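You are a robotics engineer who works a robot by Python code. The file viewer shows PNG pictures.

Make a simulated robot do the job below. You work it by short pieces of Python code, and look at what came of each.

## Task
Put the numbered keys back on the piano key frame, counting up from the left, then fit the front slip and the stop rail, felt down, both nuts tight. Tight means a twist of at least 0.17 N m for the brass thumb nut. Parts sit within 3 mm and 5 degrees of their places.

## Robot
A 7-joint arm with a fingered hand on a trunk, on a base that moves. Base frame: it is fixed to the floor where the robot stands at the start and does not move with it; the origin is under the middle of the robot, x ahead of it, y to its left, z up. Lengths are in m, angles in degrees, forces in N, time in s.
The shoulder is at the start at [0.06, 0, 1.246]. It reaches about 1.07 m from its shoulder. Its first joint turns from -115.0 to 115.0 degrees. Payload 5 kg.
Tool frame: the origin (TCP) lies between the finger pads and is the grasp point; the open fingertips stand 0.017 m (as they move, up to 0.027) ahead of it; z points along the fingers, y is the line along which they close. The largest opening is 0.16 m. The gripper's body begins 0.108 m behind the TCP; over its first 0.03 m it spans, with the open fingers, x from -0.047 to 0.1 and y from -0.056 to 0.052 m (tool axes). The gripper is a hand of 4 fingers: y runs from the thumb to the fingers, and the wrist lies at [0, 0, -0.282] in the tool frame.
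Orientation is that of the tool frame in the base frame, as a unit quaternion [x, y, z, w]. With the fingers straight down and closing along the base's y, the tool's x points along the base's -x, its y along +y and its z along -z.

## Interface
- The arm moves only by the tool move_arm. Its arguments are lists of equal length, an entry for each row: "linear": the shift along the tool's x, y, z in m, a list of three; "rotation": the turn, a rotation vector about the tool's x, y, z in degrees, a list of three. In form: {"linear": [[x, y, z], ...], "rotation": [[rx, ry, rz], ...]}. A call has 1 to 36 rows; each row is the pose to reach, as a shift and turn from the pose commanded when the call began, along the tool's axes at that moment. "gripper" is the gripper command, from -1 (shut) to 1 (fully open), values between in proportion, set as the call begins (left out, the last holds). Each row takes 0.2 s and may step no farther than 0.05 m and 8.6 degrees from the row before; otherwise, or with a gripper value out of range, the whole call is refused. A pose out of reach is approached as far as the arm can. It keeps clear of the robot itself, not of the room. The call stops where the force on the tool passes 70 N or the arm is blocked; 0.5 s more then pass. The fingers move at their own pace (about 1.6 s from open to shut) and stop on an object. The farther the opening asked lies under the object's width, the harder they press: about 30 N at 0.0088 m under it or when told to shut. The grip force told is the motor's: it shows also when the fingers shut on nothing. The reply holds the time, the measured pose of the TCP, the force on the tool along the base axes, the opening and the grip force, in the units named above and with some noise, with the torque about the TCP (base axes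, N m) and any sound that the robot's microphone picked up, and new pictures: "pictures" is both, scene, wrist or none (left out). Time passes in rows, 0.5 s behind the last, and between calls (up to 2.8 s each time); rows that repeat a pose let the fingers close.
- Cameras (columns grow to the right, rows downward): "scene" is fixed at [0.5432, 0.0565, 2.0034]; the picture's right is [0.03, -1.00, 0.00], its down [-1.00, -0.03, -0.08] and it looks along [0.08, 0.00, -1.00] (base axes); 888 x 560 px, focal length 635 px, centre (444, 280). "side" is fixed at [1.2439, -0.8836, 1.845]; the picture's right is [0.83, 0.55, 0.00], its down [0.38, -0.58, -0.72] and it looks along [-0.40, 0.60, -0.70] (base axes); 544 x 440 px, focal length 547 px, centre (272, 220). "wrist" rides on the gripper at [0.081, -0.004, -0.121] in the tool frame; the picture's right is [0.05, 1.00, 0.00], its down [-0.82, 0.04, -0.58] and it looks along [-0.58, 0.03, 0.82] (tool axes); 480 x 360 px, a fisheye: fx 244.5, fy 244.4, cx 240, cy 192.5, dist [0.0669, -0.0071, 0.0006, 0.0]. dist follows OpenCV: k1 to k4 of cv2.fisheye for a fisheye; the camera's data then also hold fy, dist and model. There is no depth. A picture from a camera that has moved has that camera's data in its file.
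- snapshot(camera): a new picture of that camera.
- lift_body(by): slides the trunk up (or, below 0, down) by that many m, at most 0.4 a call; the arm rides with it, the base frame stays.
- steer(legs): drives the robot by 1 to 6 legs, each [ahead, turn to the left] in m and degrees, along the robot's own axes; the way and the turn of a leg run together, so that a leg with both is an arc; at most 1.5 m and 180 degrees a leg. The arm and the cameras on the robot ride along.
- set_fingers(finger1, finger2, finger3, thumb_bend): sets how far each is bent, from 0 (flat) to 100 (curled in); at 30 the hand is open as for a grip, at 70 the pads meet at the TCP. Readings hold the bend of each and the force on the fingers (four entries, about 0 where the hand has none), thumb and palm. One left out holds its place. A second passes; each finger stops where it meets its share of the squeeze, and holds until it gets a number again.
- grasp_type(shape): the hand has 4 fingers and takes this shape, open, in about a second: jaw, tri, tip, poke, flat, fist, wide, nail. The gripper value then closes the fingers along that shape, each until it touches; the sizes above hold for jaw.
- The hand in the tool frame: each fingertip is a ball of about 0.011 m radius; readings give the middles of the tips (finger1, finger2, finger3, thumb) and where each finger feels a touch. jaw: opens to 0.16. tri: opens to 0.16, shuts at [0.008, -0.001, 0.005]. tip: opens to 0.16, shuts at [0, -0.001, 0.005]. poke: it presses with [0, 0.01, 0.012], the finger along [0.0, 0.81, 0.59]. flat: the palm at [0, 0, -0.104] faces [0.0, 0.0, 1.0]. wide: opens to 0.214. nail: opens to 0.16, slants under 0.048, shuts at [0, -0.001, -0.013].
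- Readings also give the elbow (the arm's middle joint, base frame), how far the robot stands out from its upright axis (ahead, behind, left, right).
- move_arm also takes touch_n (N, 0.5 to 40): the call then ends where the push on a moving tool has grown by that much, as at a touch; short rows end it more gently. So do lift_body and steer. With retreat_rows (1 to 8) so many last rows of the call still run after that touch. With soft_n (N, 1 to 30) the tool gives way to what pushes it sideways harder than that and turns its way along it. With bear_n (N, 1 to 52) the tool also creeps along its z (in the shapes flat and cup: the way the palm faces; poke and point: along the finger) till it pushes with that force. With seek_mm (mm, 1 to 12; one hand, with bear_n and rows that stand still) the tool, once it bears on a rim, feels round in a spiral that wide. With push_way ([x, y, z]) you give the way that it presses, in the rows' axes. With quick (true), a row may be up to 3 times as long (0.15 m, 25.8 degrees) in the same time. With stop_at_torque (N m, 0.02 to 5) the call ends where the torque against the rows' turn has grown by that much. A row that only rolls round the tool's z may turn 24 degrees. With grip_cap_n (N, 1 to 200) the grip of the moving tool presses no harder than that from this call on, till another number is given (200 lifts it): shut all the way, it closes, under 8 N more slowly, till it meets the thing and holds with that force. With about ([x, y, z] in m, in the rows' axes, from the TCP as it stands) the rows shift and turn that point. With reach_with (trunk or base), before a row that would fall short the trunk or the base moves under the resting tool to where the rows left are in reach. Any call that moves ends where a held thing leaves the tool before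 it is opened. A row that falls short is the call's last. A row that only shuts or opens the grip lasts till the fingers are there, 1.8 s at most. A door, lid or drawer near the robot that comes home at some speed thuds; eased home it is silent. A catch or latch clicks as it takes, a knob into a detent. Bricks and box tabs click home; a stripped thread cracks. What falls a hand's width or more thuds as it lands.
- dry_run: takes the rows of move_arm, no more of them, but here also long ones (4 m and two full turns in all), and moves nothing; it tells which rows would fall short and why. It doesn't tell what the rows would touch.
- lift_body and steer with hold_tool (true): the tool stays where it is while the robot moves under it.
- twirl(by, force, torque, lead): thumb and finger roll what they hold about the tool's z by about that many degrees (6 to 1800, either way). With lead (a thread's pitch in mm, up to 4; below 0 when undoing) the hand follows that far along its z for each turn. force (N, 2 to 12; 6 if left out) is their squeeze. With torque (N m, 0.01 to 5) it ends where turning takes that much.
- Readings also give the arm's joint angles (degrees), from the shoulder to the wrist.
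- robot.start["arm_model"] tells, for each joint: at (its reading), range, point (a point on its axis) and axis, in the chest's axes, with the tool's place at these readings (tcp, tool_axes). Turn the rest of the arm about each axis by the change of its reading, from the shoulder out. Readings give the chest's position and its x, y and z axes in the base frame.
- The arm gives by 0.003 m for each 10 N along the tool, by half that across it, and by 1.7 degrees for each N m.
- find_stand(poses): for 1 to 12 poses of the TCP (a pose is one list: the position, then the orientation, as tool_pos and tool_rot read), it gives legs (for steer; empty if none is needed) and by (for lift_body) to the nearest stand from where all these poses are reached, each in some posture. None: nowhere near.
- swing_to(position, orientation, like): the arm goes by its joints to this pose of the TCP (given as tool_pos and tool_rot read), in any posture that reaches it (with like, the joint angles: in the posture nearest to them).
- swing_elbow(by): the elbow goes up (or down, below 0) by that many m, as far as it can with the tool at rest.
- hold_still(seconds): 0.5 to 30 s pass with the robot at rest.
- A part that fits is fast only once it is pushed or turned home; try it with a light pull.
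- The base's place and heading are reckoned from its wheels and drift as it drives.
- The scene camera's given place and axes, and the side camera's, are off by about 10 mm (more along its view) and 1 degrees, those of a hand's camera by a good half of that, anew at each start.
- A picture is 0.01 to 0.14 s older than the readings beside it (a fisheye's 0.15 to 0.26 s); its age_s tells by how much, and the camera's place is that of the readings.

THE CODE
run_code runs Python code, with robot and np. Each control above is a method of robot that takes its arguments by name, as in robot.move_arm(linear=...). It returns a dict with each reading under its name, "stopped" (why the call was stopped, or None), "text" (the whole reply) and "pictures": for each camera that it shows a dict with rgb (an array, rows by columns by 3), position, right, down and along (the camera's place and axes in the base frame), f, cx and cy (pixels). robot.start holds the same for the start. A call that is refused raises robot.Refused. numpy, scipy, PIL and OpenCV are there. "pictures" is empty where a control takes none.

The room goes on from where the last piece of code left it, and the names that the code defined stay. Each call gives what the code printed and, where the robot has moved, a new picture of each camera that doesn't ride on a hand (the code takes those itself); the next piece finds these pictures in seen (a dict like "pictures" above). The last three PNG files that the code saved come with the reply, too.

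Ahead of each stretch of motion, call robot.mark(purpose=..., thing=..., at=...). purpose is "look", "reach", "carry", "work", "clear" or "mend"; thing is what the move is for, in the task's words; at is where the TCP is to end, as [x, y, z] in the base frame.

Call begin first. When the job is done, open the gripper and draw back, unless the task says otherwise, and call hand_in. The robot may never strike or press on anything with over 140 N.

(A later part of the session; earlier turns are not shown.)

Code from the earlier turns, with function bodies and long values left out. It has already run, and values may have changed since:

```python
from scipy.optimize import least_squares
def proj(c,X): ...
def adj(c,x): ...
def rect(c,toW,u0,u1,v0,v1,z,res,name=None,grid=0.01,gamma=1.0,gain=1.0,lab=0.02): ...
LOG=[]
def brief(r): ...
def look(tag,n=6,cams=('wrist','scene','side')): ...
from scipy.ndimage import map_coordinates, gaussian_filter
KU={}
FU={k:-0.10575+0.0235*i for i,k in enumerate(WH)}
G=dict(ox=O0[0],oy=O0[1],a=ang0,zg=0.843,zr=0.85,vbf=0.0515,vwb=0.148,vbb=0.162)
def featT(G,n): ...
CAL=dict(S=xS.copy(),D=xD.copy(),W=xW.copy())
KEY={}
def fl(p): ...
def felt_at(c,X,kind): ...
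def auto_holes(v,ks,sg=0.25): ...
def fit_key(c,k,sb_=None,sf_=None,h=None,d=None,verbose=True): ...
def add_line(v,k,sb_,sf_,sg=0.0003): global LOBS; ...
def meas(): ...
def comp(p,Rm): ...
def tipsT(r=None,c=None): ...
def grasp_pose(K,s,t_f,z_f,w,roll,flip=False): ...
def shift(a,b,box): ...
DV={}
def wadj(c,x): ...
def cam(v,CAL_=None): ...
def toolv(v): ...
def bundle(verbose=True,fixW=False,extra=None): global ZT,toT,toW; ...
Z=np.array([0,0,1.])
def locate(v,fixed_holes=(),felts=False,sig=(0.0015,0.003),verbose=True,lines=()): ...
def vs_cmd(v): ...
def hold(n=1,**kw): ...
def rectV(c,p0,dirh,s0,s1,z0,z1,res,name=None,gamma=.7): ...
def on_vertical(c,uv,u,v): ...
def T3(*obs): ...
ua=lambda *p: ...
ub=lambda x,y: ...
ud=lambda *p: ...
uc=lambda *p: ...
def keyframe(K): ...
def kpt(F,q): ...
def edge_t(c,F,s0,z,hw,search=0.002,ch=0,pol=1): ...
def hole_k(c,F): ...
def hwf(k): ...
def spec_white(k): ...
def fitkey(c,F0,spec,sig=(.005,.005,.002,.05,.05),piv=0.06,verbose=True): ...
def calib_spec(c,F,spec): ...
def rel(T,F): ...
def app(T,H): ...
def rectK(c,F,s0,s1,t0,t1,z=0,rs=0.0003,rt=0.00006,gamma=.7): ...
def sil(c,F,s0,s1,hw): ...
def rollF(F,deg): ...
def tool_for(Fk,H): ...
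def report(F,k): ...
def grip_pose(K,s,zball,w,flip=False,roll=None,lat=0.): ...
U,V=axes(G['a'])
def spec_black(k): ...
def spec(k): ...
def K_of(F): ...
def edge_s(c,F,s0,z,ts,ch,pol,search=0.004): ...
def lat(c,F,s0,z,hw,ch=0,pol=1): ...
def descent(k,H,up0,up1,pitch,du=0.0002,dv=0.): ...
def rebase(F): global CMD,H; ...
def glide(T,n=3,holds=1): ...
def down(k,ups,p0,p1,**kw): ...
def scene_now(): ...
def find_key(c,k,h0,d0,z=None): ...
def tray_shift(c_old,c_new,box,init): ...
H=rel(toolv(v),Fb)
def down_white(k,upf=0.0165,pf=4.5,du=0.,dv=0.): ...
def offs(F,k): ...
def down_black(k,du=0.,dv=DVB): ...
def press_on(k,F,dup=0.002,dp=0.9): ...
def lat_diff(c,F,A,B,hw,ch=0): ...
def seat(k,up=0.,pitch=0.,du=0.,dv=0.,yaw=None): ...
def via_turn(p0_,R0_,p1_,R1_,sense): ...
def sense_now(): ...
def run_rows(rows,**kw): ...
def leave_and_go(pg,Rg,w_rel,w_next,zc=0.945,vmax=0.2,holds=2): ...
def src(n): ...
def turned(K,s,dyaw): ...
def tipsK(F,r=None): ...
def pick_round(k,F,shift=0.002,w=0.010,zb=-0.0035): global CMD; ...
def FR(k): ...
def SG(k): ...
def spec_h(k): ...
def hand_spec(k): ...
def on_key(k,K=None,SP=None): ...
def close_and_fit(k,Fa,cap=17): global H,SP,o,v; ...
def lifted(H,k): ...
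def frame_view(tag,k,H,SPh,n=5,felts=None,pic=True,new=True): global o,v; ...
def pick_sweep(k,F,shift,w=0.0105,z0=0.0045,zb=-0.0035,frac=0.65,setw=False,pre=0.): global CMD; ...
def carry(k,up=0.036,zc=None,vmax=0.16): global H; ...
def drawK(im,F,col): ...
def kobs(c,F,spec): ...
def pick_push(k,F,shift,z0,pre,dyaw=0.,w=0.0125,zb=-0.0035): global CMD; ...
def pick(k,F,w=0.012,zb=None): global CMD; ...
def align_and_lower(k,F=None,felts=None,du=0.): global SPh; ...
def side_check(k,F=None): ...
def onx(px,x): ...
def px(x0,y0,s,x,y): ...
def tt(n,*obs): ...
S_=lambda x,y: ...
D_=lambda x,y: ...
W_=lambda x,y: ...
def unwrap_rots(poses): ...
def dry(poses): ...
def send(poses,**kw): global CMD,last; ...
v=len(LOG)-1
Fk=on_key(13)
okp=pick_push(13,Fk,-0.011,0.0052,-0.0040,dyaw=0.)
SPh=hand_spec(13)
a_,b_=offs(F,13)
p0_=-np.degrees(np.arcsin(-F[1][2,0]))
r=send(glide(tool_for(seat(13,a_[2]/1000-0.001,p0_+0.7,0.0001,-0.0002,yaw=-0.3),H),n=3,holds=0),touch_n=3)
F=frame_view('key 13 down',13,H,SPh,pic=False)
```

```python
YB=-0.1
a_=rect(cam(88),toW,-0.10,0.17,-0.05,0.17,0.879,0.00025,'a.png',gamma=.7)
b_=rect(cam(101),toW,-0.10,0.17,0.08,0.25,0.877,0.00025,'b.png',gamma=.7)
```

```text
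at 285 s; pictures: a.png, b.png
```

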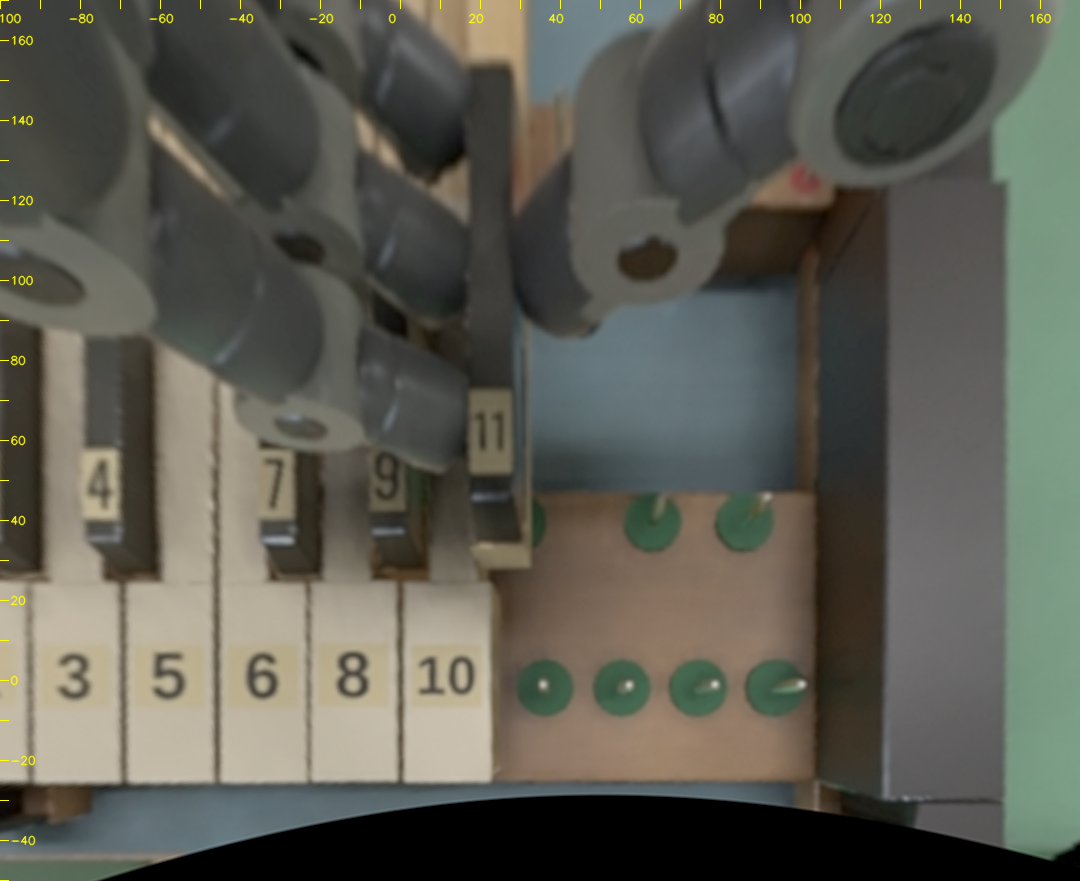

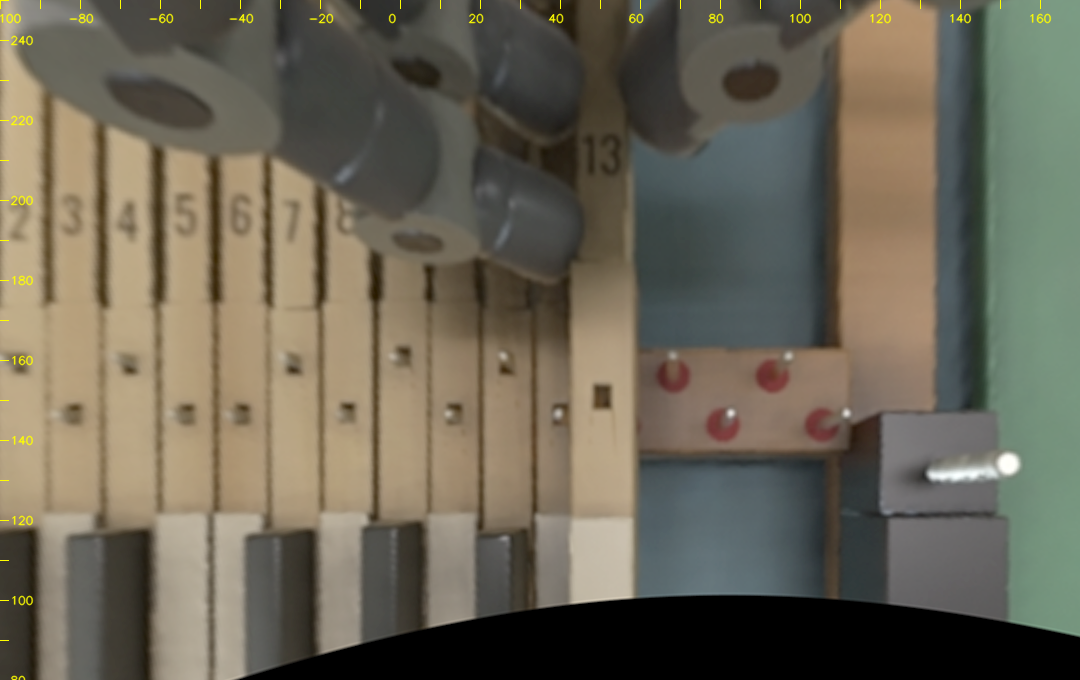

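```python
_BP={}
def bandp(vv):
    if vv not in _BP:
        g=np.log(LOG[vv]['wrist']['rgb'].astype(np.float32)[:,:,:2].mean(2)+10); _BP[vv]=gaussian_filter(g,0.8)
    return _BP[vv]
def patch(vv,X,hu,hv,c=None):
    A,B=np.meshgrid(np.arange(-hu-0.003,hu+0.00301,0.00025),np.arange(-hv-0.003,hv+0.00301,0.00025))
    q=proj(c or cam(vv),X+A.reshape(-1,1)*U+B.reshape(-1,1)*V)
    if q[:,0].min()<1 or q[:,0].max()>478 or q[:,1].min()<1 or q[:,1].max()>358: return None
    I=map_coordinates(bandp(vv),[q[:,1],q[:,0]],order=3,prefilter=False).reshape(A.shape)
    I=gaussian_filter(I,1.5,mode='nearest')-gaussian_filter(I,9,mode='nearest'); I=I[12:-12,12:-12]
    return (I-I.mean())/(I.std()+1e-6)
def pshift(vv,L,c=None):
    """where the patch of the reference view shows in view vv: point, information matrix, match"""
    T_=patch(L['ref'],L['X'],*L['h'])
    gy,gx=np.gradient(T_); J=np.c_[gx.ravel(),gy.ravel()]/0.00025; Hs=J.T@J; X=L['X'].copy()
    for it in range(12):
        I=patch(vv,X,*L['h'],c=c)
        if I is None: return None
        d=-np.linalg.solve(Hs+0.03*np.trace(Hs)*np.eye(2),J.T@(I-T_).ravel()); X=X+U*d[0]+V*d[1]
        if np.abs(d).max()<1e-5: break
    return X,Hs/np.linalg.eigvalsh(Hs).max(),float((I*T_).mean())
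def mkL(name,ref,u_,v_,z_,hu=0.005,hv=0.005,other=None):
    L=dict(n=name,ref=ref,X=toW([u_,v_,z_]),h=(hu,hv))
    if other is not None:
        for it in range(4):
            s_=pshift(other,L)
            if s_ is None: break
            p0_,p1_=cam(ref)['position'],cam(other)['position']; r0=(L['X']-p0_)/(L['X']-p0_)[2]; r1=(L['X']-p1_)/(L['X']-p1_)[2]
            L['X']=L['X']+r0*((s_[0]-L['X'])@U)/((r0-r1)@U)
        print(name,np.round(toT(L['X'])*1000,1),None if s_ is None else (np.round((s_[0]-L['X'])@np.array([U,V]).T*1000,2),round(s_[2],2),np.round(np.linalg.eigvalsh(s_[1]),2)))
    return L
LB=[mkL('lab%d'%k_,88,FU[k_],0.001,0.878,0.007,0.007,other=63 if k_<8 else None) for k_ in(3,5,6,8,10)]
LB+=[mkL('cheekO1',88,0.1495,0.04,0.881,0.004,0.012,other=63),mkL('cheekO2',88,0.1495,0.10,0.881,0.004,0.012,other=63),mkL('cheekI',88,0.1205,-0.005,0.881,0.004,0.008,other=63)]
LW=[mkL('num%d'%k_,101,KU[k_],0.196,0.876,0.007,0.007,other=93) for k_ in(3,4,5)]
LW+=[mkL('num%d'%k_,101,KU[k_],0.196,0.876,0.006,0.007) for k_ in(6,7)]
LW+=[mkL('cov56',101,-0.047,0.1225,0.877,0.006,0.004,other=69),mkL('seatO',101,0.1485,0.146,0.878,0.004,0.004,other=69),mkL('seatI',101,0.120,0.146,0.878,0.004,0.004,other=69),mkL('stud',101,0.1343,0.1318,0.910,0.0035,0.0035,other=69)]
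LW+=[mkL('gap%d'%k_,101,(KU[k_]+KU[k_+1])/2,0.134,0.876,0.005,0.005) for k_ in(5,7,8)]
LW+=[mkL('step%d'%k_,101,(KU[k_]+KU[k_+1])/2,0.174,0.876,0.005,0.004) for k_ in(4,5,6,7)]
for vv,LL in ((87,LB),(89,LB),(62,LB),(100,LW),(102,LW),(93,LW),(81,LW)):
    out=[]
    for L in LL:
        s_=pshift(vv,L)
        if s_: out.append('%s %s %.2f'%(L['n'],np.round((s_[0]-L['X'])@np.array([U,V]).T*1000,2),s_[2]))
    print(vv,'; '.join(out))
```

```text
lab3 [-83.3   1.1 876.7] (array([ 0.  , -0.04]), 0.99, array([0.56, 1.  ], dtype=float32))
lab5 [-59.4   1.1 877. ] (array([-0.  , -0.05]), 0.99, array([0.56, 1.  ], dtype=float32))
lab6 [-36.2   1.1 876. ] (array([-0.  , -0.04]), 0.99, array([0.86, 1.  ], dtype=float32))
cheekO1 [149.5  40.  881. ] None
cheekO2 [148.1  98.6 882.9] (array([-0.  , -0.41]), 0.99, array([0., 1.], dtype=float32))
cheekI [120.4  -5.  881.3] (array([ 0.  , -0.28]), 0.99, array([0.01, 1.  ], dtype=float32))
num3 [-78.  194.  880.2] (array([ 0.  , -0.05]), 0.99, array([0.08, 1.  ], dtype=float32))
num4 [-65.1 194.4 879.3] (array([ 0.  , -0.11]), 0.99, array([0.05, 1.  ], dtype=float32))
num5 [-51.4 194.5 879.2] (array([ 0.  , -0.14]), 0.99, array([0.05, 1.  ], dtype=float32))
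cov56 [-47.4 122.5 876.5] (array([ 0.  , -0.06]), 0.9, array([0.36, 1.  ], dtype=float32))
seatO [148.5 146.  878. ] None
seatI [120.  146.  878.1] (array([0.  , 0.34]), 0.84, array([0.4, 1. ], dtype=float32))
stud [134.3 131.8 910. ] None
87 lab3 [0.35 0.27] 1.00; lab5 [0.32 0.21] 1.00; lab6 [0.34 0.13] 1.00; lab8 [0.23 0.12] 1.00; lab10 [0.17 0.06] 1.00; cheekO1 [-0.14  1.17] 0.99; cheekO2 [ 0.04 -1.74] 0.99; cheekI [-0.16  0.4 ] 1.00
89 lab3 [-0.06 -0.29] 1.00; lab5 [-0.03 -0.26] 1.00; lab6 [-0.09 -0.17] 1.00; lab8 [ 0.02 -0.18] 1.00; lab10 [ 0.23 -0.36] 0.99; cheekO1 [0.1 0.7] 1.00; cheekO2 [-0.02  0.25] 1.00; cheekI [0.1  0.42] 1.00
62 lab3 [0.15 0.07] 0.99; lab5 [0.08 0.06] 0.99; lab6 [0.05 0.05] 0.99; lab8 [ 0.38 -1.26] 0.23; lab10 [-0.9 -1.7] 0.10; cheekO2 [-0.07 -0.42] 0.99
100 num3 [-0.07  0.15] 0.98; num4 [-0.11  0.15] 0.99; num5 [-0.06  0.07] 1.00; num6 [0.03 0.18] 0.98; num7 [0.13 0.26] 0.98; cov56 [0.01 0.1 ] 0.99; seatO [ 0.9  -0.26] 0.97; seatI [ 0.06 -0.09] 1.00; stud [ 0.02 -0.1 ] 0.99; gap5 [ 0.01 -0.82] 0.99; gap7 [ 0.   -0.21] 1.00; gap8 [0.01 0.01] 1.00; step4 [ 0.01 -0.22] 0.99; step5 [-0.04  0.01] 0.99; step6 [ 0.01 -0.01] 0.99; step7 [0.09 0.13] 0.99
102 num3 [ 0.6  -0.25] 0.99; num4 [ 0.45 -0.1 ] 0.99; num5 [ 0.4  -0.13] 0.99; num6 [0.12 0.05] 0.99; num7 [ 0.19 -0.54] 0.96; cov56 [0.22 0.12] 0.98; seatO [-1.73 -0.08] 0.88; seatI [ 0.12 -0.44] 0.99; stud [-0.14 -0.39] 0.98; gap5 [0.19 1.88] 0.99; gap7 [0.15 0.2 ] 1.00; gap8 [0.13 0.01] 1.00; step4 [0.22 0.28] 1.00; step5 [0.1  0.07] 0.99; step6 [0.11 0.03] 1.00; step7 [0.19 0.5 ] 0.98
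93 num3 [ 0.   -0.05] 0.99; num4 [ 0.   -0.11] 0.99; num5 [-0.   -0.14] 0.99; num6 [0.26 0.25] 0.96; num7 [0.84 0.27] 0.23; cov56 [0.21 0.08] 0.99; seatO [-3.06  0.14] 0.84; seatI [0.01 0.08] 0.98; stud [-0.13  0.05] 1.00; gap5 [0.18 0.64] 0.99; gap7 [ 0.13 -0.77] 0.99; gap8 [ 0.07 -0.13] 1.00; step4 [0.31 0.03] 1.00; step5 [ 0.16 -0.  ] 1.00; step6 [0.17 0.09] 1.00; step7 [0.2  0.05] 0.99
81 num3 [-0.95 -0.04] 0.99; num4 [-0.78  0.12] 0.99; num5 [-0.22  0.08] 0.53; num6 [-1.22 -1.05] 0.18; num7 [0.96 0.22] 0.48; cov56 [0.12 0.14] 0.95; seatO [-9.28  7.11] 0.10; seatI [-0.08  0.1 ] 0.95; gap5 [0.02 0.01] 0.99; gap7 [0.03 0.67] 0.99; gap8 [-0.08 -0.27] 0.99; step4 [ 0.07 -0.01] 0.99; step5 [0.08 0.08] 0.99; step6 [0.15 0.28] 0.97; step7 [-0.24  0.11] 0.97
at 285 s; pictures: none, as the robot has not moved
```

```python
LB=[mkL('lab%d'%k_,88,FU[k_]-0.0005,0.001,0.8772,0.007,0.007) for k_ in(3,5,6,8,10)]+[mkL('cheekO1',88,0.1495,0.04,0.8818,0.004,0.012),mkL('cheekO2',88,0.149,0.10,0.8818,0.004,0.012),mkL('cheekI',88,0.1205,-0.005,0.8813,0.004,0.008)]
LW=[L for L in LW if L['n'][:3] in('cov','gap','ste','stu') or L['n']=='seatI']
EXTRA=[]
def locate(v,fixed_holes=(),felts=False,sig=(0.0015,0.003),verbose=True,extra=None):
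    """pose correction of one hand view from felts and from patches of earlier views"""
    DV.setdefault(v,np.zeros(6)); extra=EXTRA if extra is None else extra
    for it in range(3):
        c=cam(v); X=[];uv=[];Wm=[];nm=[]
        for kind,k in (felts or []):
            P_=toW(featT(G,(kind,k))); q=felt_at(c,P_,kind)
            if q is not None and np.linalg.norm(q[0]-P_)<0.004 and q[2]<0.35: X.append(P_); uv.append(proj(c,q[0])[0]); Wm.append(np.eye(2)/.3); nm.append(kind+str(k))
        for L in extra:
            s_=pshift(v,L)
            if s_ is None or s_[2]<0.9 or np.linalg.norm(s_[0]-L['X'])>0.005: continue
            Jp=(proj(c,[s_[0]+U*0.001,s_[0]+V*0.001])-proj(c,s_[0])).T; w_,E_=np.linalg.eigh(s_[1])
            Wm.append(np.diag(np.sqrt(w_*(w_>0.12)))@E_.T@np.linalg.inv(Jp)/0.25); X.append(L['X']); uv.append(proj(c,s_[0])[0]); nm.append(L['n'])
        if not X: print('no landmarks'); return
        X=np.array(X);uv=np.array(uv);Wm=np.array(Wm); c0=adj(LOG[v]['wrist'],CAL['W'])
        s=least_squares(lambda x:np.r_[np.einsum('nij,nj->ni',Wm,proj(wadj(c0,x),X)-uv).ravel(),x[:3]/sig[0],x[3:]/sig[1]],DV[v],loss='soft_l1',x_scale=0.001)
        DV[v]=s.x
    M=np.array([U,V,Z])
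    if verbose: print('view',v,' '.join(nm),'rms/sig %.2f'%np.sqrt((s.fun[:-6]**2).mean()),'corr mm',np.round(M@DV[v][:3]*1000,1),'deg',np.round(np.degrees(M@DV[v][3:]),2))
# test on old views, with no felts at all
for vv,LL,pt in ((89,LB,[0.027,0.16,0.88]),(87,LB,[0.027,0.16,0.88]),(102,LW,[0.054,0.146,0.88]),(103,LW,[0.054,0.146,0.88]),(94,LW,[0.04,0.146,0.88])):
    old=DV[vv].copy(); T0=toolv(vv); q=T0[1].T@(toW(pt)-T0[0]); DV[vv]=np.zeros(6); locate(vv,extra=LL); T1=toolv(vv); DV[vv]=old
    print('   shift at the hole',np.round((toT(T1[0]+T1[1]@q)-pt)*1000,2))
cS=scene_now(); KEY[14]=find_key(cS,14,KEY[14]['h'][:2],KEY[14]['d'])
CMD=list(toolv(v)); THING,NEXT='key 13','key 14'
pg,Rg=grip_pose(KEY[14],-0.078,0.0285,0.012)
a=np.r_[CMD[0][:2],0.945]; b=np.r_[pg[:2],0.945]
t_=dry([(a,CMD[1])]+via_turn(a,CMD[1],b,Rg,sense_now())+[(b,Rg),(pg,Rg)]); print(t_)
if t_.startswith('every row'):
    r=leave_and_go(pg,Rg,0.0125,0.012)
    o=look('over key 14',n=5); v=len(LOG)-1; Fk=on_key(14); print(tipsK(Fk))
    okp=pick(14,Fk,zb=0.0075); print(okp)
```

```text
view 89 lab3 lab5 lab6 lab8 lab10 cheekO1 cheekO2 cheekI rms/sig 0.25 corr mm [-0.5  1.  -0.6] deg [-0.02 -0.01  0.07]
   shift at the hole [ 0.23  0.12 -0.16]
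view 87 lab3 lab5 lab6 lab8 lab10 cheekO1 cheekO2 cheekI rms/sig 0.14 corr mm [-1.4  1.  -0.4] deg [-0.01  0.05  0.09]
   shift at the hole [-0.27 -0.13  0.41]
view 102 cov56 seatI stud gap5 gap7 gap8 step4 step5 step6 step7 rms/sig 0.24 corr mm [-0.5  1.   0.7] deg [-0.03  0.    0.11]
   shift at the hole [-0.08  0.19  0.1 ]
view 103 cov56 seatI stud gap5 gap7 gap8 step4 step5 step6 step7 rms/sig 0.46 corr mm [-0.4  0.4  0.4] deg [-0.19 -0.2   0.1 ]
   shift at the hole [-0.12  0.43 -0.23]
view 94 cov56 seatI stud gap5 gap7 gap8 step4 step5 step6 step7 rms/sig 0.14 corr mm [-0.1  0.2  0.1] deg [ 0.04  0.02 -0.01]
   shift at the hole [ 0.   -0.03  0.04]
key fit: ds,dt,dz mm [-0.03 -0.27  0.02] pitch(nose up),yaw deg [ 0.   -0.23] obs ['labF', 'labB', 'sharp', 'hole'] 4 rms 2.14
14 [301.1 161.4 845.3] yaw 4.60
every row is in reach
fingertips at the last pose, as now bent (base frame): [[0.957, -0.228, 0.873], [0.931, -0.242, 0.874], [0.904, -0.255, 0.874], [0.917, -0.216, 0.874]]
released t=286.7 stop=None F=[-0.3, -0.1, -0.6] T=[-0.01, -0.01, -0.04] w=0.0124 gf=0.1 ff=[0.0, 0.0, 0.0, 0.1, 0.0, 0.0]
arrived 28 t=292.3 stop=None F=[-0.4, -0.4, 0.1] T=[-0.01, -0.02, 0.03] w=0.0128 gf=0.0 ff=[0.0, 0.1, 0.0, 0.1, 0.1, 0.0] [0.9, 72.5, -47.3, 69.9, 33.2, 65.0, 17.4]
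key fit: ds,dt,dz mm [1.03 1.59 1.46] pitch(nose up),yaw deg [0.06 0.15] obs ['labF', 'labB', 'sharp', 'block', 'hole'] 13 rms 0.81
[[-110.3, 18.1, 27.5], [-79.4, 17.9, 27.8], [-49.6, 17.4, 28.1], [-80.0, -18.7, 26.2]]
down t=293.9 stop=None F=[-0.5, 0.1, -0.5] T=[-0.01, 0.05, 0.01] w=0.0128 gf=0.0 ff=[0.1, 0.1, 0.1, 0.1, 0.1, 0.0] None
closed t=295.0 stop=None F=[0.2, -0.4, -0.8] T=[-0.03, 0.02, 0.01] w=0.0063 gf=17.2 ff=[4.8, 4.8, 5.3, 0.0, 14.5, 0.1] [[0.0298, 0.0036, 0.0061], [0.0, 0.0042, 0.0058], [-0.029, 0.0039, 0.0064], [-0.0006, -0.0047, 0.0059]]
key fit: ds,dt,dz mm [-0.43  1.62  1.29] pitch(nose up),yaw deg [ 0.07 -0.37] obs ['labF', 'labB', 'sharp', 'block', 'hole'] 12 rms 0.51
key fit: ds,dt,dz mm [-0.1  -0.01  0.18] pitch(nose up),yaw deg [0.04 0.  ] obs ['labF', 'labB', 'sharp', 'block', 'hole'] 12 rms 0.51
tips in key frame [[-106.3, 12.7, 6.3], [-76.7, 12.9, 7.0], [-46.6, 13.7, 6.6], [-76.3, -14.8, 6.7]]
True
at 295 s; pictures: scene, side, a.png
```

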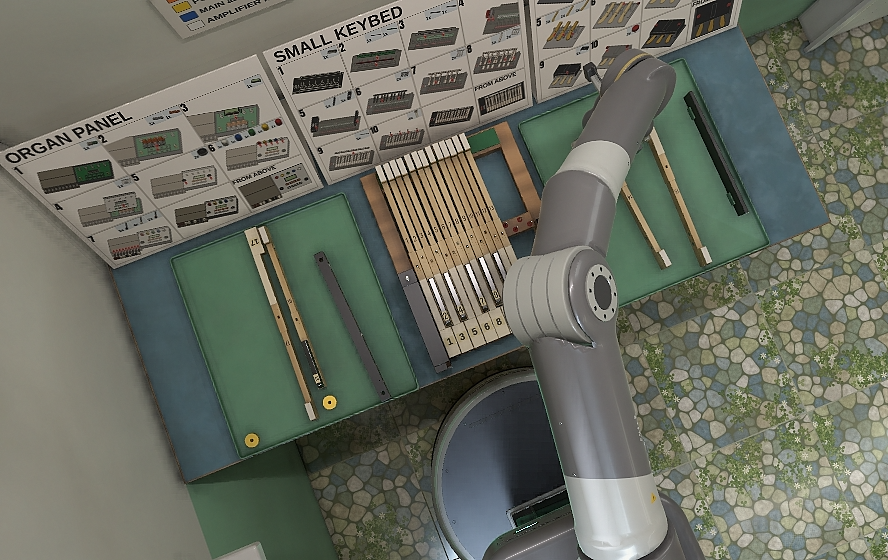

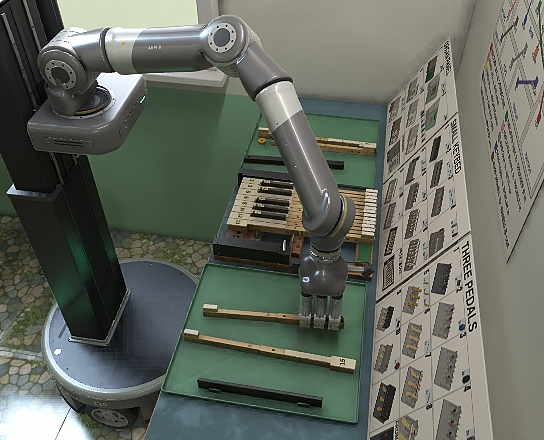

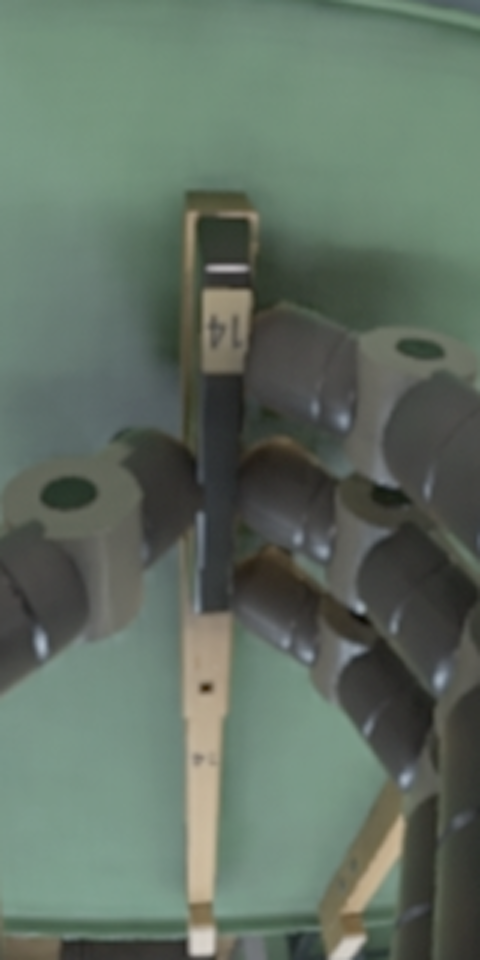

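```python
EXTRA=LB
r=carry(14,up=0.035)
SPh=hand_spec(14); F=frame_view('key 14 over pins',14,H,SPh,pic=False)
a_,b_=offs(F,14)
if abs(a_[2]-35)<4 and abs(b_[2]-35)<6:
    YB=0.0
    F,ok=align_and_lower(14,F,du=-0.0002); print(ok)
    side_check(14,F)
```

```text
carried 30 t=301.4 stop=None F=[0.2, 0.7, -0.6] T=[-0.04, 0.04, -0.02] w=0.0060 gf=17.1 ff=[5.4, 4.6, 5.0, 0.1, 14.9, 0.1]
view 106 g15 g16 g17 lab3 lab5 lab6 lab8 lab10 cheekO2 cheekI rms/sig 0.26 corr mm [-0.6  1.4  0.6] deg [ 0.1  -0.02  0.1 ]
true-cmd mm [-0.8 -1.6  0.1] deg [0.14 0.12 0.09]
key fit: ds,dt,dz mm [-0.5  -0.12  0.01] pitch(nose up),yaw deg [0.57 0.05] obs ['labF', 'labB', 'sharp', 'block', 'hole'] 3 rms 0.72
hole foot off pin (u,v,up) mm [-0.94 -1.76 34.5 ] front off pin [-0.85 -1.76 35.33]
view 107 g15 g16 g17 lab3 lab5 lab6 lab8 lab10 cheekO2 cheekI rms/sig 0.29 corr mm [-0.3 -0.6  2.1] deg [-0.1   0.11 -0.06]
true-cmd mm [ 0.8 -0.1  0.9] deg [-0.18 -0.22 -0.01]
key fit: ds,dt,dz mm [-0.06  0.05  0.06] pitch(nose up),yaw deg [0.04 0.06] obs ['labF', 'labB', 'sharp', 'block', 'hole'] 3 rms 0.51
hole foot off pin (u,v,up) mm [ 0.6  -0.86 26.99] front off pin [ 0.69 -0.86 26.45]
STOPPED stopped in row 10: the force on the tool changed by as much as was asked; the commanded pose now lies on the row's line, as far along as the tool got
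lowered t=305.0 stop=stopped in row 10: the force on the tool changed by as much as was asked; the commanded pose now lies on the row's line, as far along as the tool got F=[-0.1, -0.2, -1.0] T=[-0.03, 0.07, 0.05] w=0.0060 gf=16.7 ff=[5.3, 4.4, 5.5, 0.1, 15.4, 0.0]
view 108 g15 g16 g17 lab3 lab5 lab6 lab8 lab10 cheekO1 cheekI rms/sig 0.30 corr mm [-0.7  0.6 -0.5] deg [0.04 0.01 0.13]
true-cmd mm [-0.9  0.6 -0.4] deg [0.04 0.01 0.13]
key fit: ds,dt,dz mm [ 0.02  0.01 -0.24] pitch(nose up),yaw deg [ 0.41 -0.02] obs ['labF', 'labB', 'sharp', 'block', 'hole'] 3 rms 0.58
hole foot off pin (u,v,up) mm [-0.53  0.3   9.31] front off pin [-0.49  0.32  7.34]
True
at 305 s; pictures: scene, side, a.png, b.png
```

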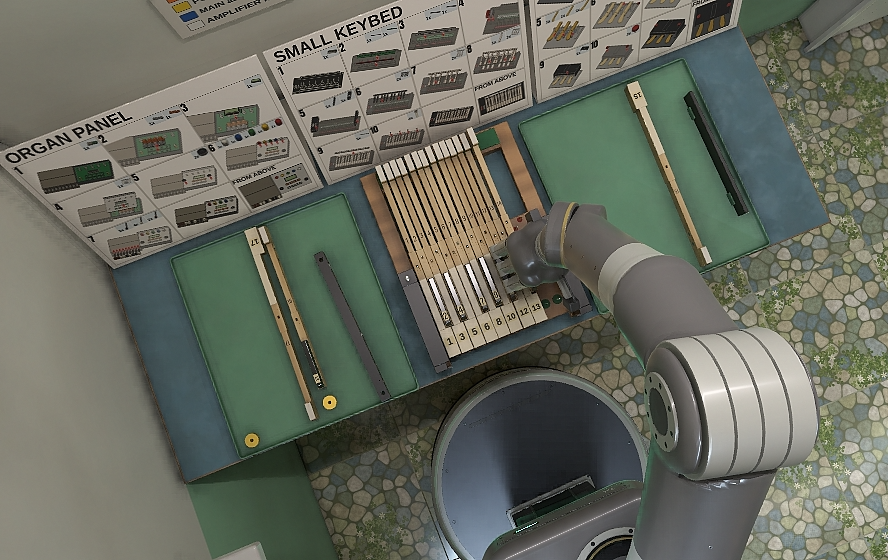

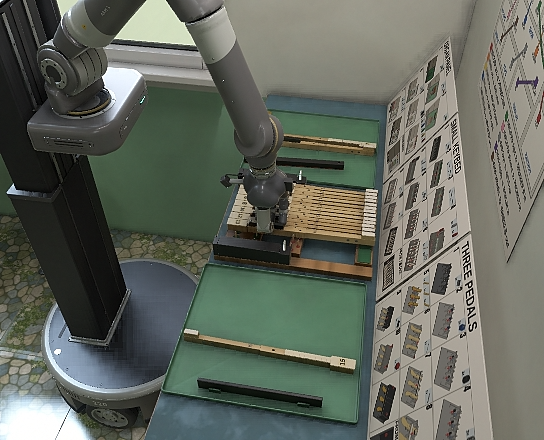

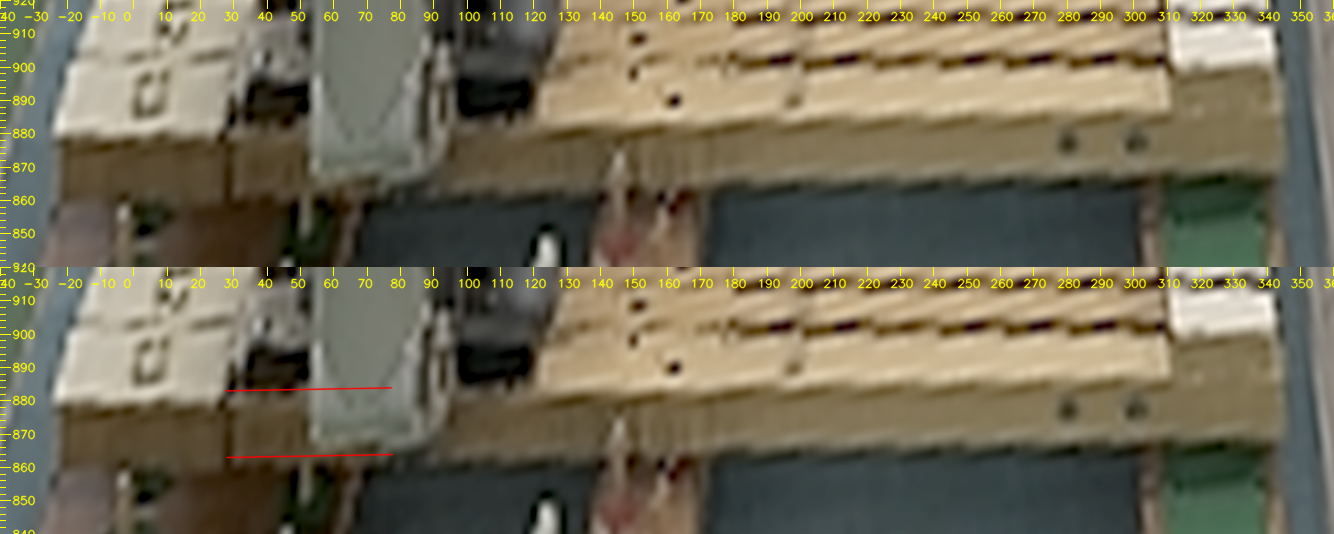

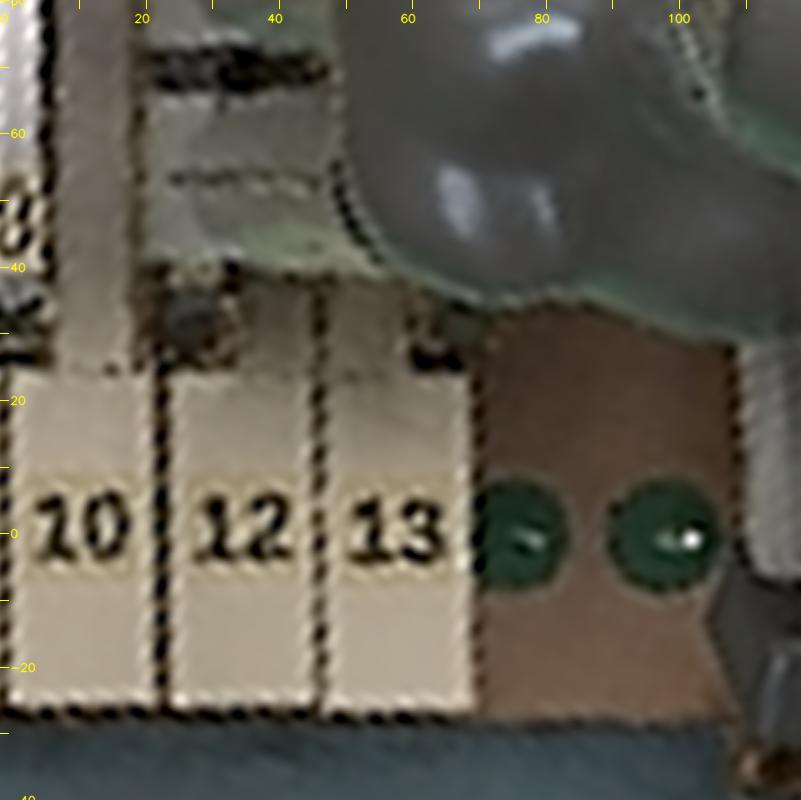

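```python
cS=scene_now(); KEY[15]=find_key(cS,15,KEY[15]['h'][:2],KEY[15]['d'])
CMD=list(toolv(v)); THING,NEXT='key 14','key 15'
pg,Rg=grip_pose(KEY[15],SG(15),0.024,0.0135)
a=np.r_[CMD[0][:2],0.945]; b=np.r_[pg[:2],0.945]
t_=dry([(a,CMD[1])]+via_turn(a,CMD[1],b,Rg,sense_now())+[(b,Rg),(pg,Rg)]); print(t_)
if t_.startswith('every row'):
    r=leave_and_go(pg,Rg,0.010,0.0135)
    o=look('over key 15',n=5); v=len(LOG)-1; Fk=on_key(15); print(tipsK(Fk))
    okp=pick(15,Fk,w=0.0135,zb=-0.0035); print(okp)
```

```text
key fit: ds,dt,dz mm [-0.63 -0.03 -0.05] pitch(nose up),yaw deg [-0.  0.] obs ['cover', 'step', 'block', 'hole'] 12 rms 1.35
15 [392.5 153.5 845.3] yaw -1.81
every row is in reach
fingertips at the last pose, as now bent (base frame): [[0.856, -0.378, 0.869], [0.829, -0.389, 0.869], [0.801, -0.4, 0.869], [0.818, -0.363, 0.869]]
released t=306.1 stop=None F=[0.0, 0.1, -0.7] T=[0.02, -0.01, -0.01] w=0.0088 gf=0.1 ff=[0.0, 0.0, 0.0, 0.0, 0.0, 0.1]
arrived 29 t=312.1 stop=None F=[0.2, -0.5, -0.1] T=[0.01, 0.01, 0.02] w=0.0132 gf=0.1 ff=[0.1, 0.0, 0.0, 0.0, 0.1, 0.0] [8.9, 65.5, -47.0, 89.6, 41.3, 55.1, 3.0]
key fit: ds,dt,dz mm [2.08 0.98 0.55] pitch(nose up),yaw deg [0.05 0.29] obs ['cover', 'step', 'block', 'hole'] 13 rms 0.56
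[[33.2, 17.7, 24.6], [62.2, 17.9, 24.6], [93.3, 18.8, 26.0], [62.9, -18.7, 23.0]]
down t=314.1 stop=None F=[0.9, 0.1, 0.1] T=[-0.01, 0.0, 0.0] w=0.0132 gf=0.1 ff=[0.0, 0.0, 0.1, 0.0, 0.1, 0.0] None
closed t=315.2 stop=None F=[-0.2, -0.7, 0.3] T=[0.0, 0.02, 0.04] w=0.0068 gf=16.9 ff=[5.0, 5.2, 4.7, 0.0, 14.9, 0.0] [[0.0301, 0.0053, 0.005], [0.0001, 0.0051, 0.0057], [-0.0304, 0.0057, 0.005], [0.0, -0.0064, 0.0054]]
key fit: ds,dt,dz mm [-2.95 -0.85  1.48] pitch(nose up),yaw deg [0.13 0.03] obs ['cover', 'step', 'block', 'hole'] 13 rms 0.55
key fit: ds,dt,dz mm [-0.03 -0.01  0.11] pitch(nose up),yaw deg [0.07 0.01] obs ['cover', 'step', 'block', 'hole'] 13 rms 0.53
tips in key frame [[34.8, 12.9, -5.6], [64.3, 13.7, -5.0], [94.3, 14.6, -6.3], [64.8, -15.0, -6.1]]
True
at 315 s; pictures: scene, side, a.png
```

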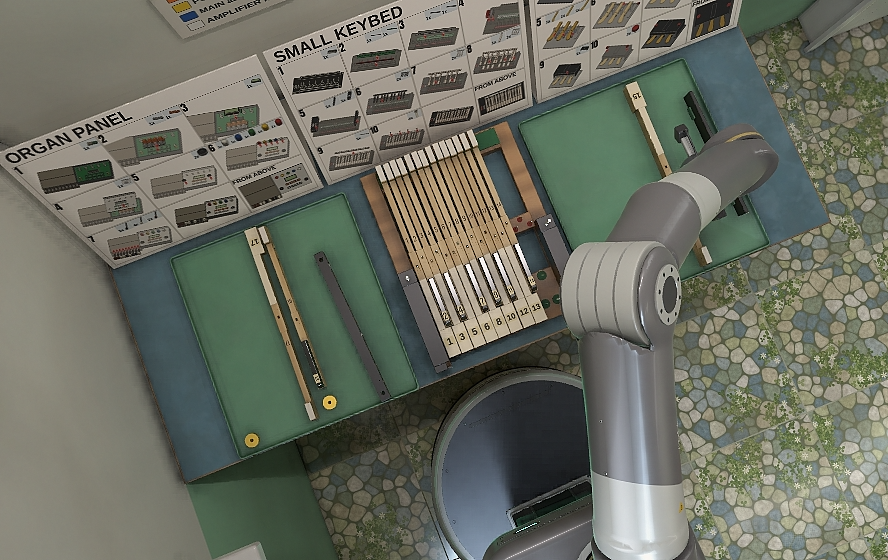

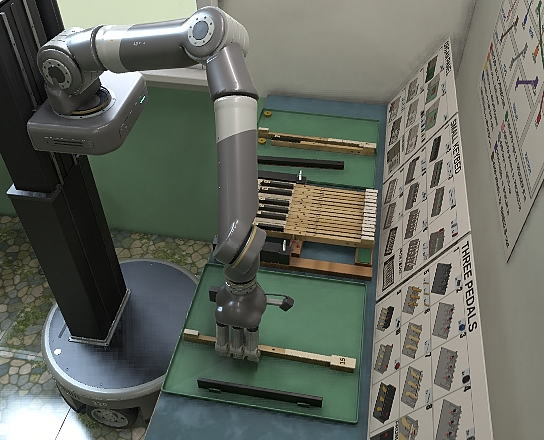

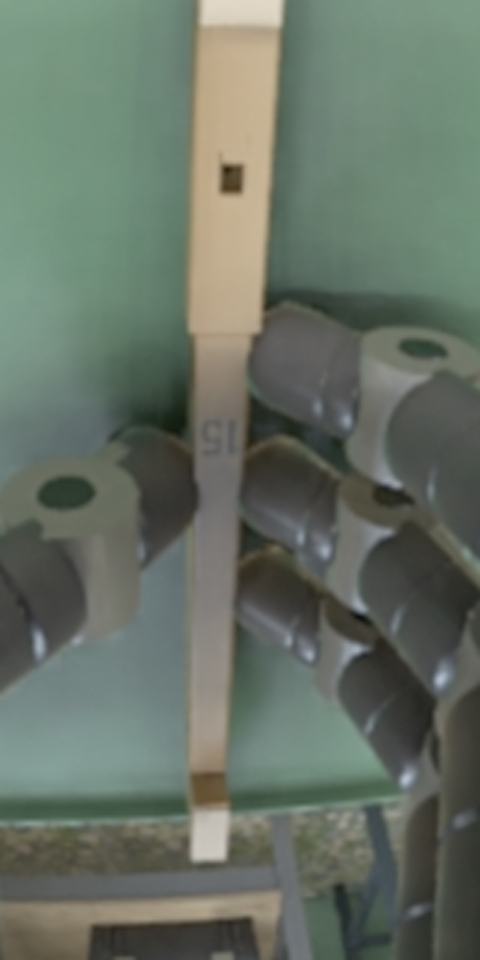

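```python
EXTRA=LW; YB=-0.15; UPF=0.0148; PF=4.5
r=carry(15,up=0.035)
SPh=hand_spec(15); F=frame_view('key 15 over pins',15,H,SPh,pic=False)
a_,b_=offs(F,15)
if abs(a_[2]-35)<4 and abs(b_[2]-35)<6:
    F,ok=align_and_lower(15,F); print(ok)
    side_check(15,F)
```

```text
carried 31 t=321.5 stop=None F=[-0.5, 0.1, -0.6] T=[0.01, -0.01, -0.03] w=0.0072 gf=16.2 ff=[4.7, 6.0, 4.6, 0.0, 15.4, 0.0]
view 111 r16 r17 cov56 seatI gap5 gap7 gap8 step4 step5 step6 step7 rms/sig 0.44 corr mm [0.2 0.3 0.7] deg [-0.02  0.02  0.09]
true-cmd mm [-2.3 -1.  -1.2] deg [ 0.25 -0.19 -0.01]
key fit: ds,dt,dz mm [-0.52  0.06  0.28] pitch(nose up),yaw deg [-0.84 -0.09] obs ['cover', 'block', 'hole'] 2 rms 0.65
hole foot off pin (u,v,up) mm [-2.43 -1.31 32.86] front off pin [-3.07 -1.28 30.07]
view 112 r16 r17 cov56 seatI gap5 gap7 gap8 step4 step5 step6 step7 rms/sig 0.43 corr mm [-1.1  0.1  0.7] deg [-0.02  0.05  0.02]
true-cmd mm [0.7 0.9 1.2] deg [ 0.36  0.15 -0.1 ]
key fit: ds,dt,dz mm [-0.04  0.05  0.07] pitch(nose up),yaw deg [0.48 0.79] obs ['cover', 'block', 'hole'] 1 rms 0.11
hole foot off pin (u,v,up) mm [ 1.39  0.79 27.67] front off pin [ 2.77  0.8  27.19]
view 113 r16 r17 cov56 gap5 gap7 gap8 step4 step5 step6 step7 rms/sig 0.19 corr mm [-0.4  1.   0.2] deg [0.12 0.01 0.45]
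true-cmd mm [-0.2  0.3 -0.2] deg [-0.03  0.08  0.57]
key fit: ds,dt,dz mm [-0.02 -0.05  0.04] pitch(nose up),yaw deg [ 0.03 -0.02] obs ['cover', 'block', 'hole'] 1 rms 0.04
hole foot off pin (u,v,up) mm [ 0.49  0.28 25.77] front off pin [ 1.51  0.28 25.16]
lowered t=325.5 stop=None F=[0.9, -0.1, -0.5] T=[0.06, -0.02, 0.03] w=0.0066 gf=17.0 ff=[5.4, 5.7, 4.5, 0.0, 15.5, 0.1]
view 114 r16 r17 cov56 gap5 gap7 gap8 step4 step5 step6 step7 rms/sig 0.28 corr mm [-1.2  1.  -0.3] deg [-0.05 -0.09 -0.02]
true-cmd mm [-0.2 -0.5 -0.1] deg [-0.46  0.1  -0.41]
key fit: ds,dt,dz mm [0.09 0.18 0.28] pitch(nose up),yaw deg [0.35 0.54] obs ['cover', 'block', 'hole'] 1 rms 0.26
hole foot off pin (u,v,up) mm [-0.13 -0.67 15.88] front off pin [-0.19 -0.37  6.45]
True
at 326 s; pictures: scene, side, a.png, b.png
```

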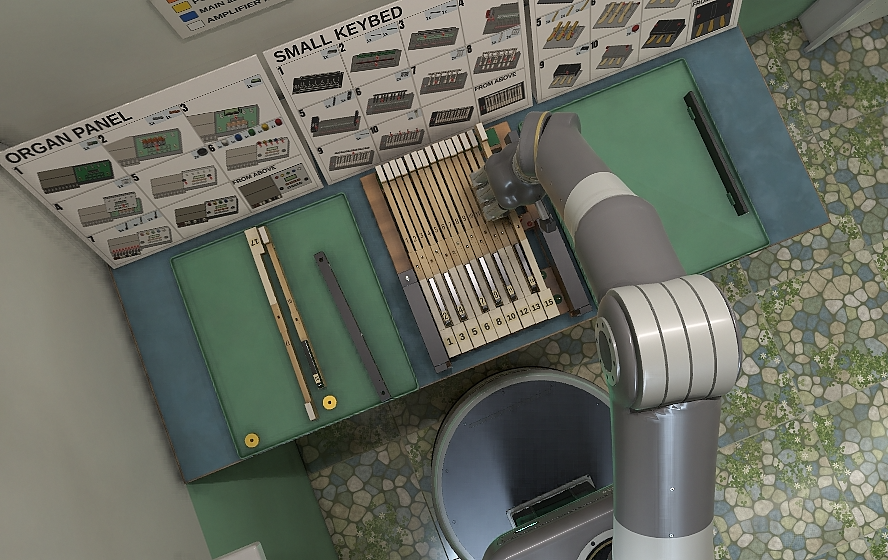

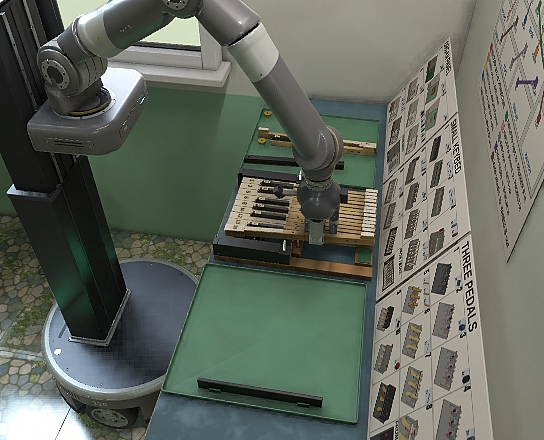

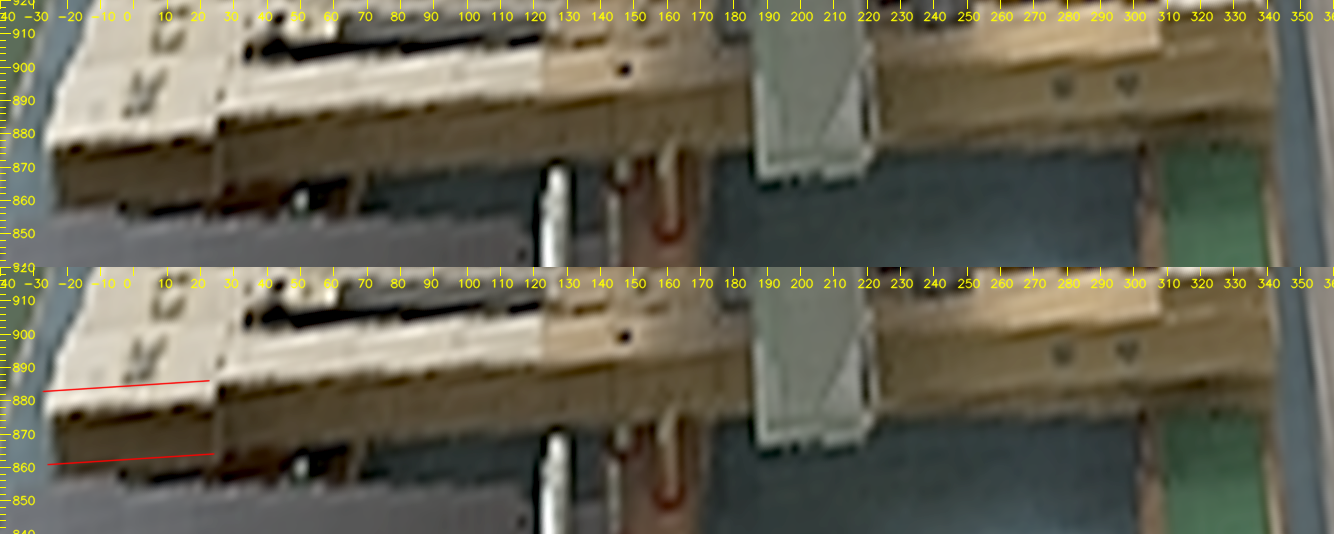

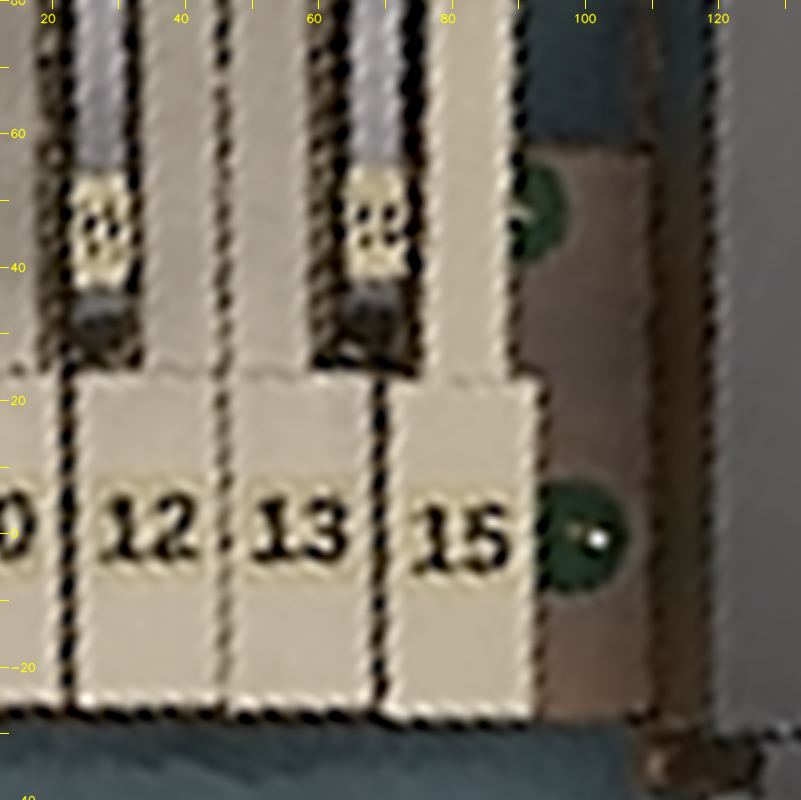

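```python
cS=scene_now(); KEY[16]=find_key(cS,16,KEY[16]['h'][:2],KEY[16]['d']); KEY[17]=find_key(cS,17,(-0.381,0.159),(-0.01,-1))
CMD=list(toolv(v)); THING,NEXT='key 15','key 16'
pg,Rg=grip_pose(KEY[16],-0.078,0.0285,0.012)
r=leave_and_go(pg,Rg,0.0125,0.012)
o=look('over key 16',n=5); v=len(LOG)-1; Fk=on_key(16); print(tipsK(Fk))
okp=pick(16,Fk,zb=0.0088); print(okp)
```

```text
key fit: ds,dt,dz mm [-0.21  0.04 -0.04] pitch(nose up),yaw deg [0. 0.] obs ['labF', 'labB', 'sharp', 'block', 'hole'] 13 rms 1.27
16 [-350.7  142.5  845.3] yaw -0.22
key fit: ds,dt,dz mm [-0.12 -0.32 -0.04] pitch(nose up),yaw deg [-0.   -0.34] obs ['cover', 'step', 'block', 'hole'] 12 rms 1.94
17 [-379.6  159.   845.3] yaw -0.91
released t=327.0 stop=None F=[-0.5, -0.5, 0.2] T=[0.01, 0.0, 0.0] w=0.0115 gf=0.1 ff=[0.0, 0.1, 0.0, 0.1, 0.0, 0.1]
arrived 19 t=330.9 stop=None F=[-0.3, -0.1, 0.1] T=[-0.02, -0.02, -0.01] w=0.0115 gf=0.0 ff=[0.1, 0.0, 0.0, 0.1, 0.0, 0.0] [-36.7, 47.6, -3.7, 102.2, 5.7, 32.5, -74.1]
key fit: ds,dt,dz mm [-0.2 -0.3  1.3] pitch(nose up),yaw deg [-0.   -0.23] obs ['labF', 'labB', 'sharp', 'block', 'hole'] 13 rms 0.56
[[-107.5, 15.8, 24.8], [-77.8, 16.3, 25.6], [-47.9, 15.2, 25.5], [-77.9, -19.6, 25.1]]
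down t=332.3 stop=None F=[0.4, 0.4, 0.7] T=[0.0, 0.0, 0.0] w=0.0115 gf=0.0 ff=[0.0, 0.1, 0.0, 0.1, 0.1, 0.0] None
closed t=333.5 stop=None F=[-0.3, -0.2, 0.6] T=[0.01, 0.02, -0.02] w=0.0055 gf=16.8 ff=[5.4, 5.5, 4.7, 0.0, 15.6, 0.1] [[0.0298, 0.0052, 0.006], [0.0004, 0.0051, 0.0059], [-0.0301, 0.0046, 0.0063], [-0.0003, -0.0052, 0.0059]]
key fit: ds,dt,dz mm [0.09 1.23 1.18] pitch(nose up),yaw deg [0.14 0.26] obs ['labF', 'labB', 'sharp', 'block', 'hole'] 12 rms 1.10
key fit: ds,dt,dz mm [-0.15 -0.02  0.24] pitch(nose up),yaw deg [0.06 0.01] obs ['labF', 'labB', 'sharp', 'block', 'hole'] 12 rms 1.09
tips in key frame [[-108.0, 12.8, 6.1], [-78.2, 12.9, 6.2], [-48.0, 12.7, 6.4], [-77.0, -14.4, 5.6]]
True
at 334 s; pictures: scene, side, a.png
```

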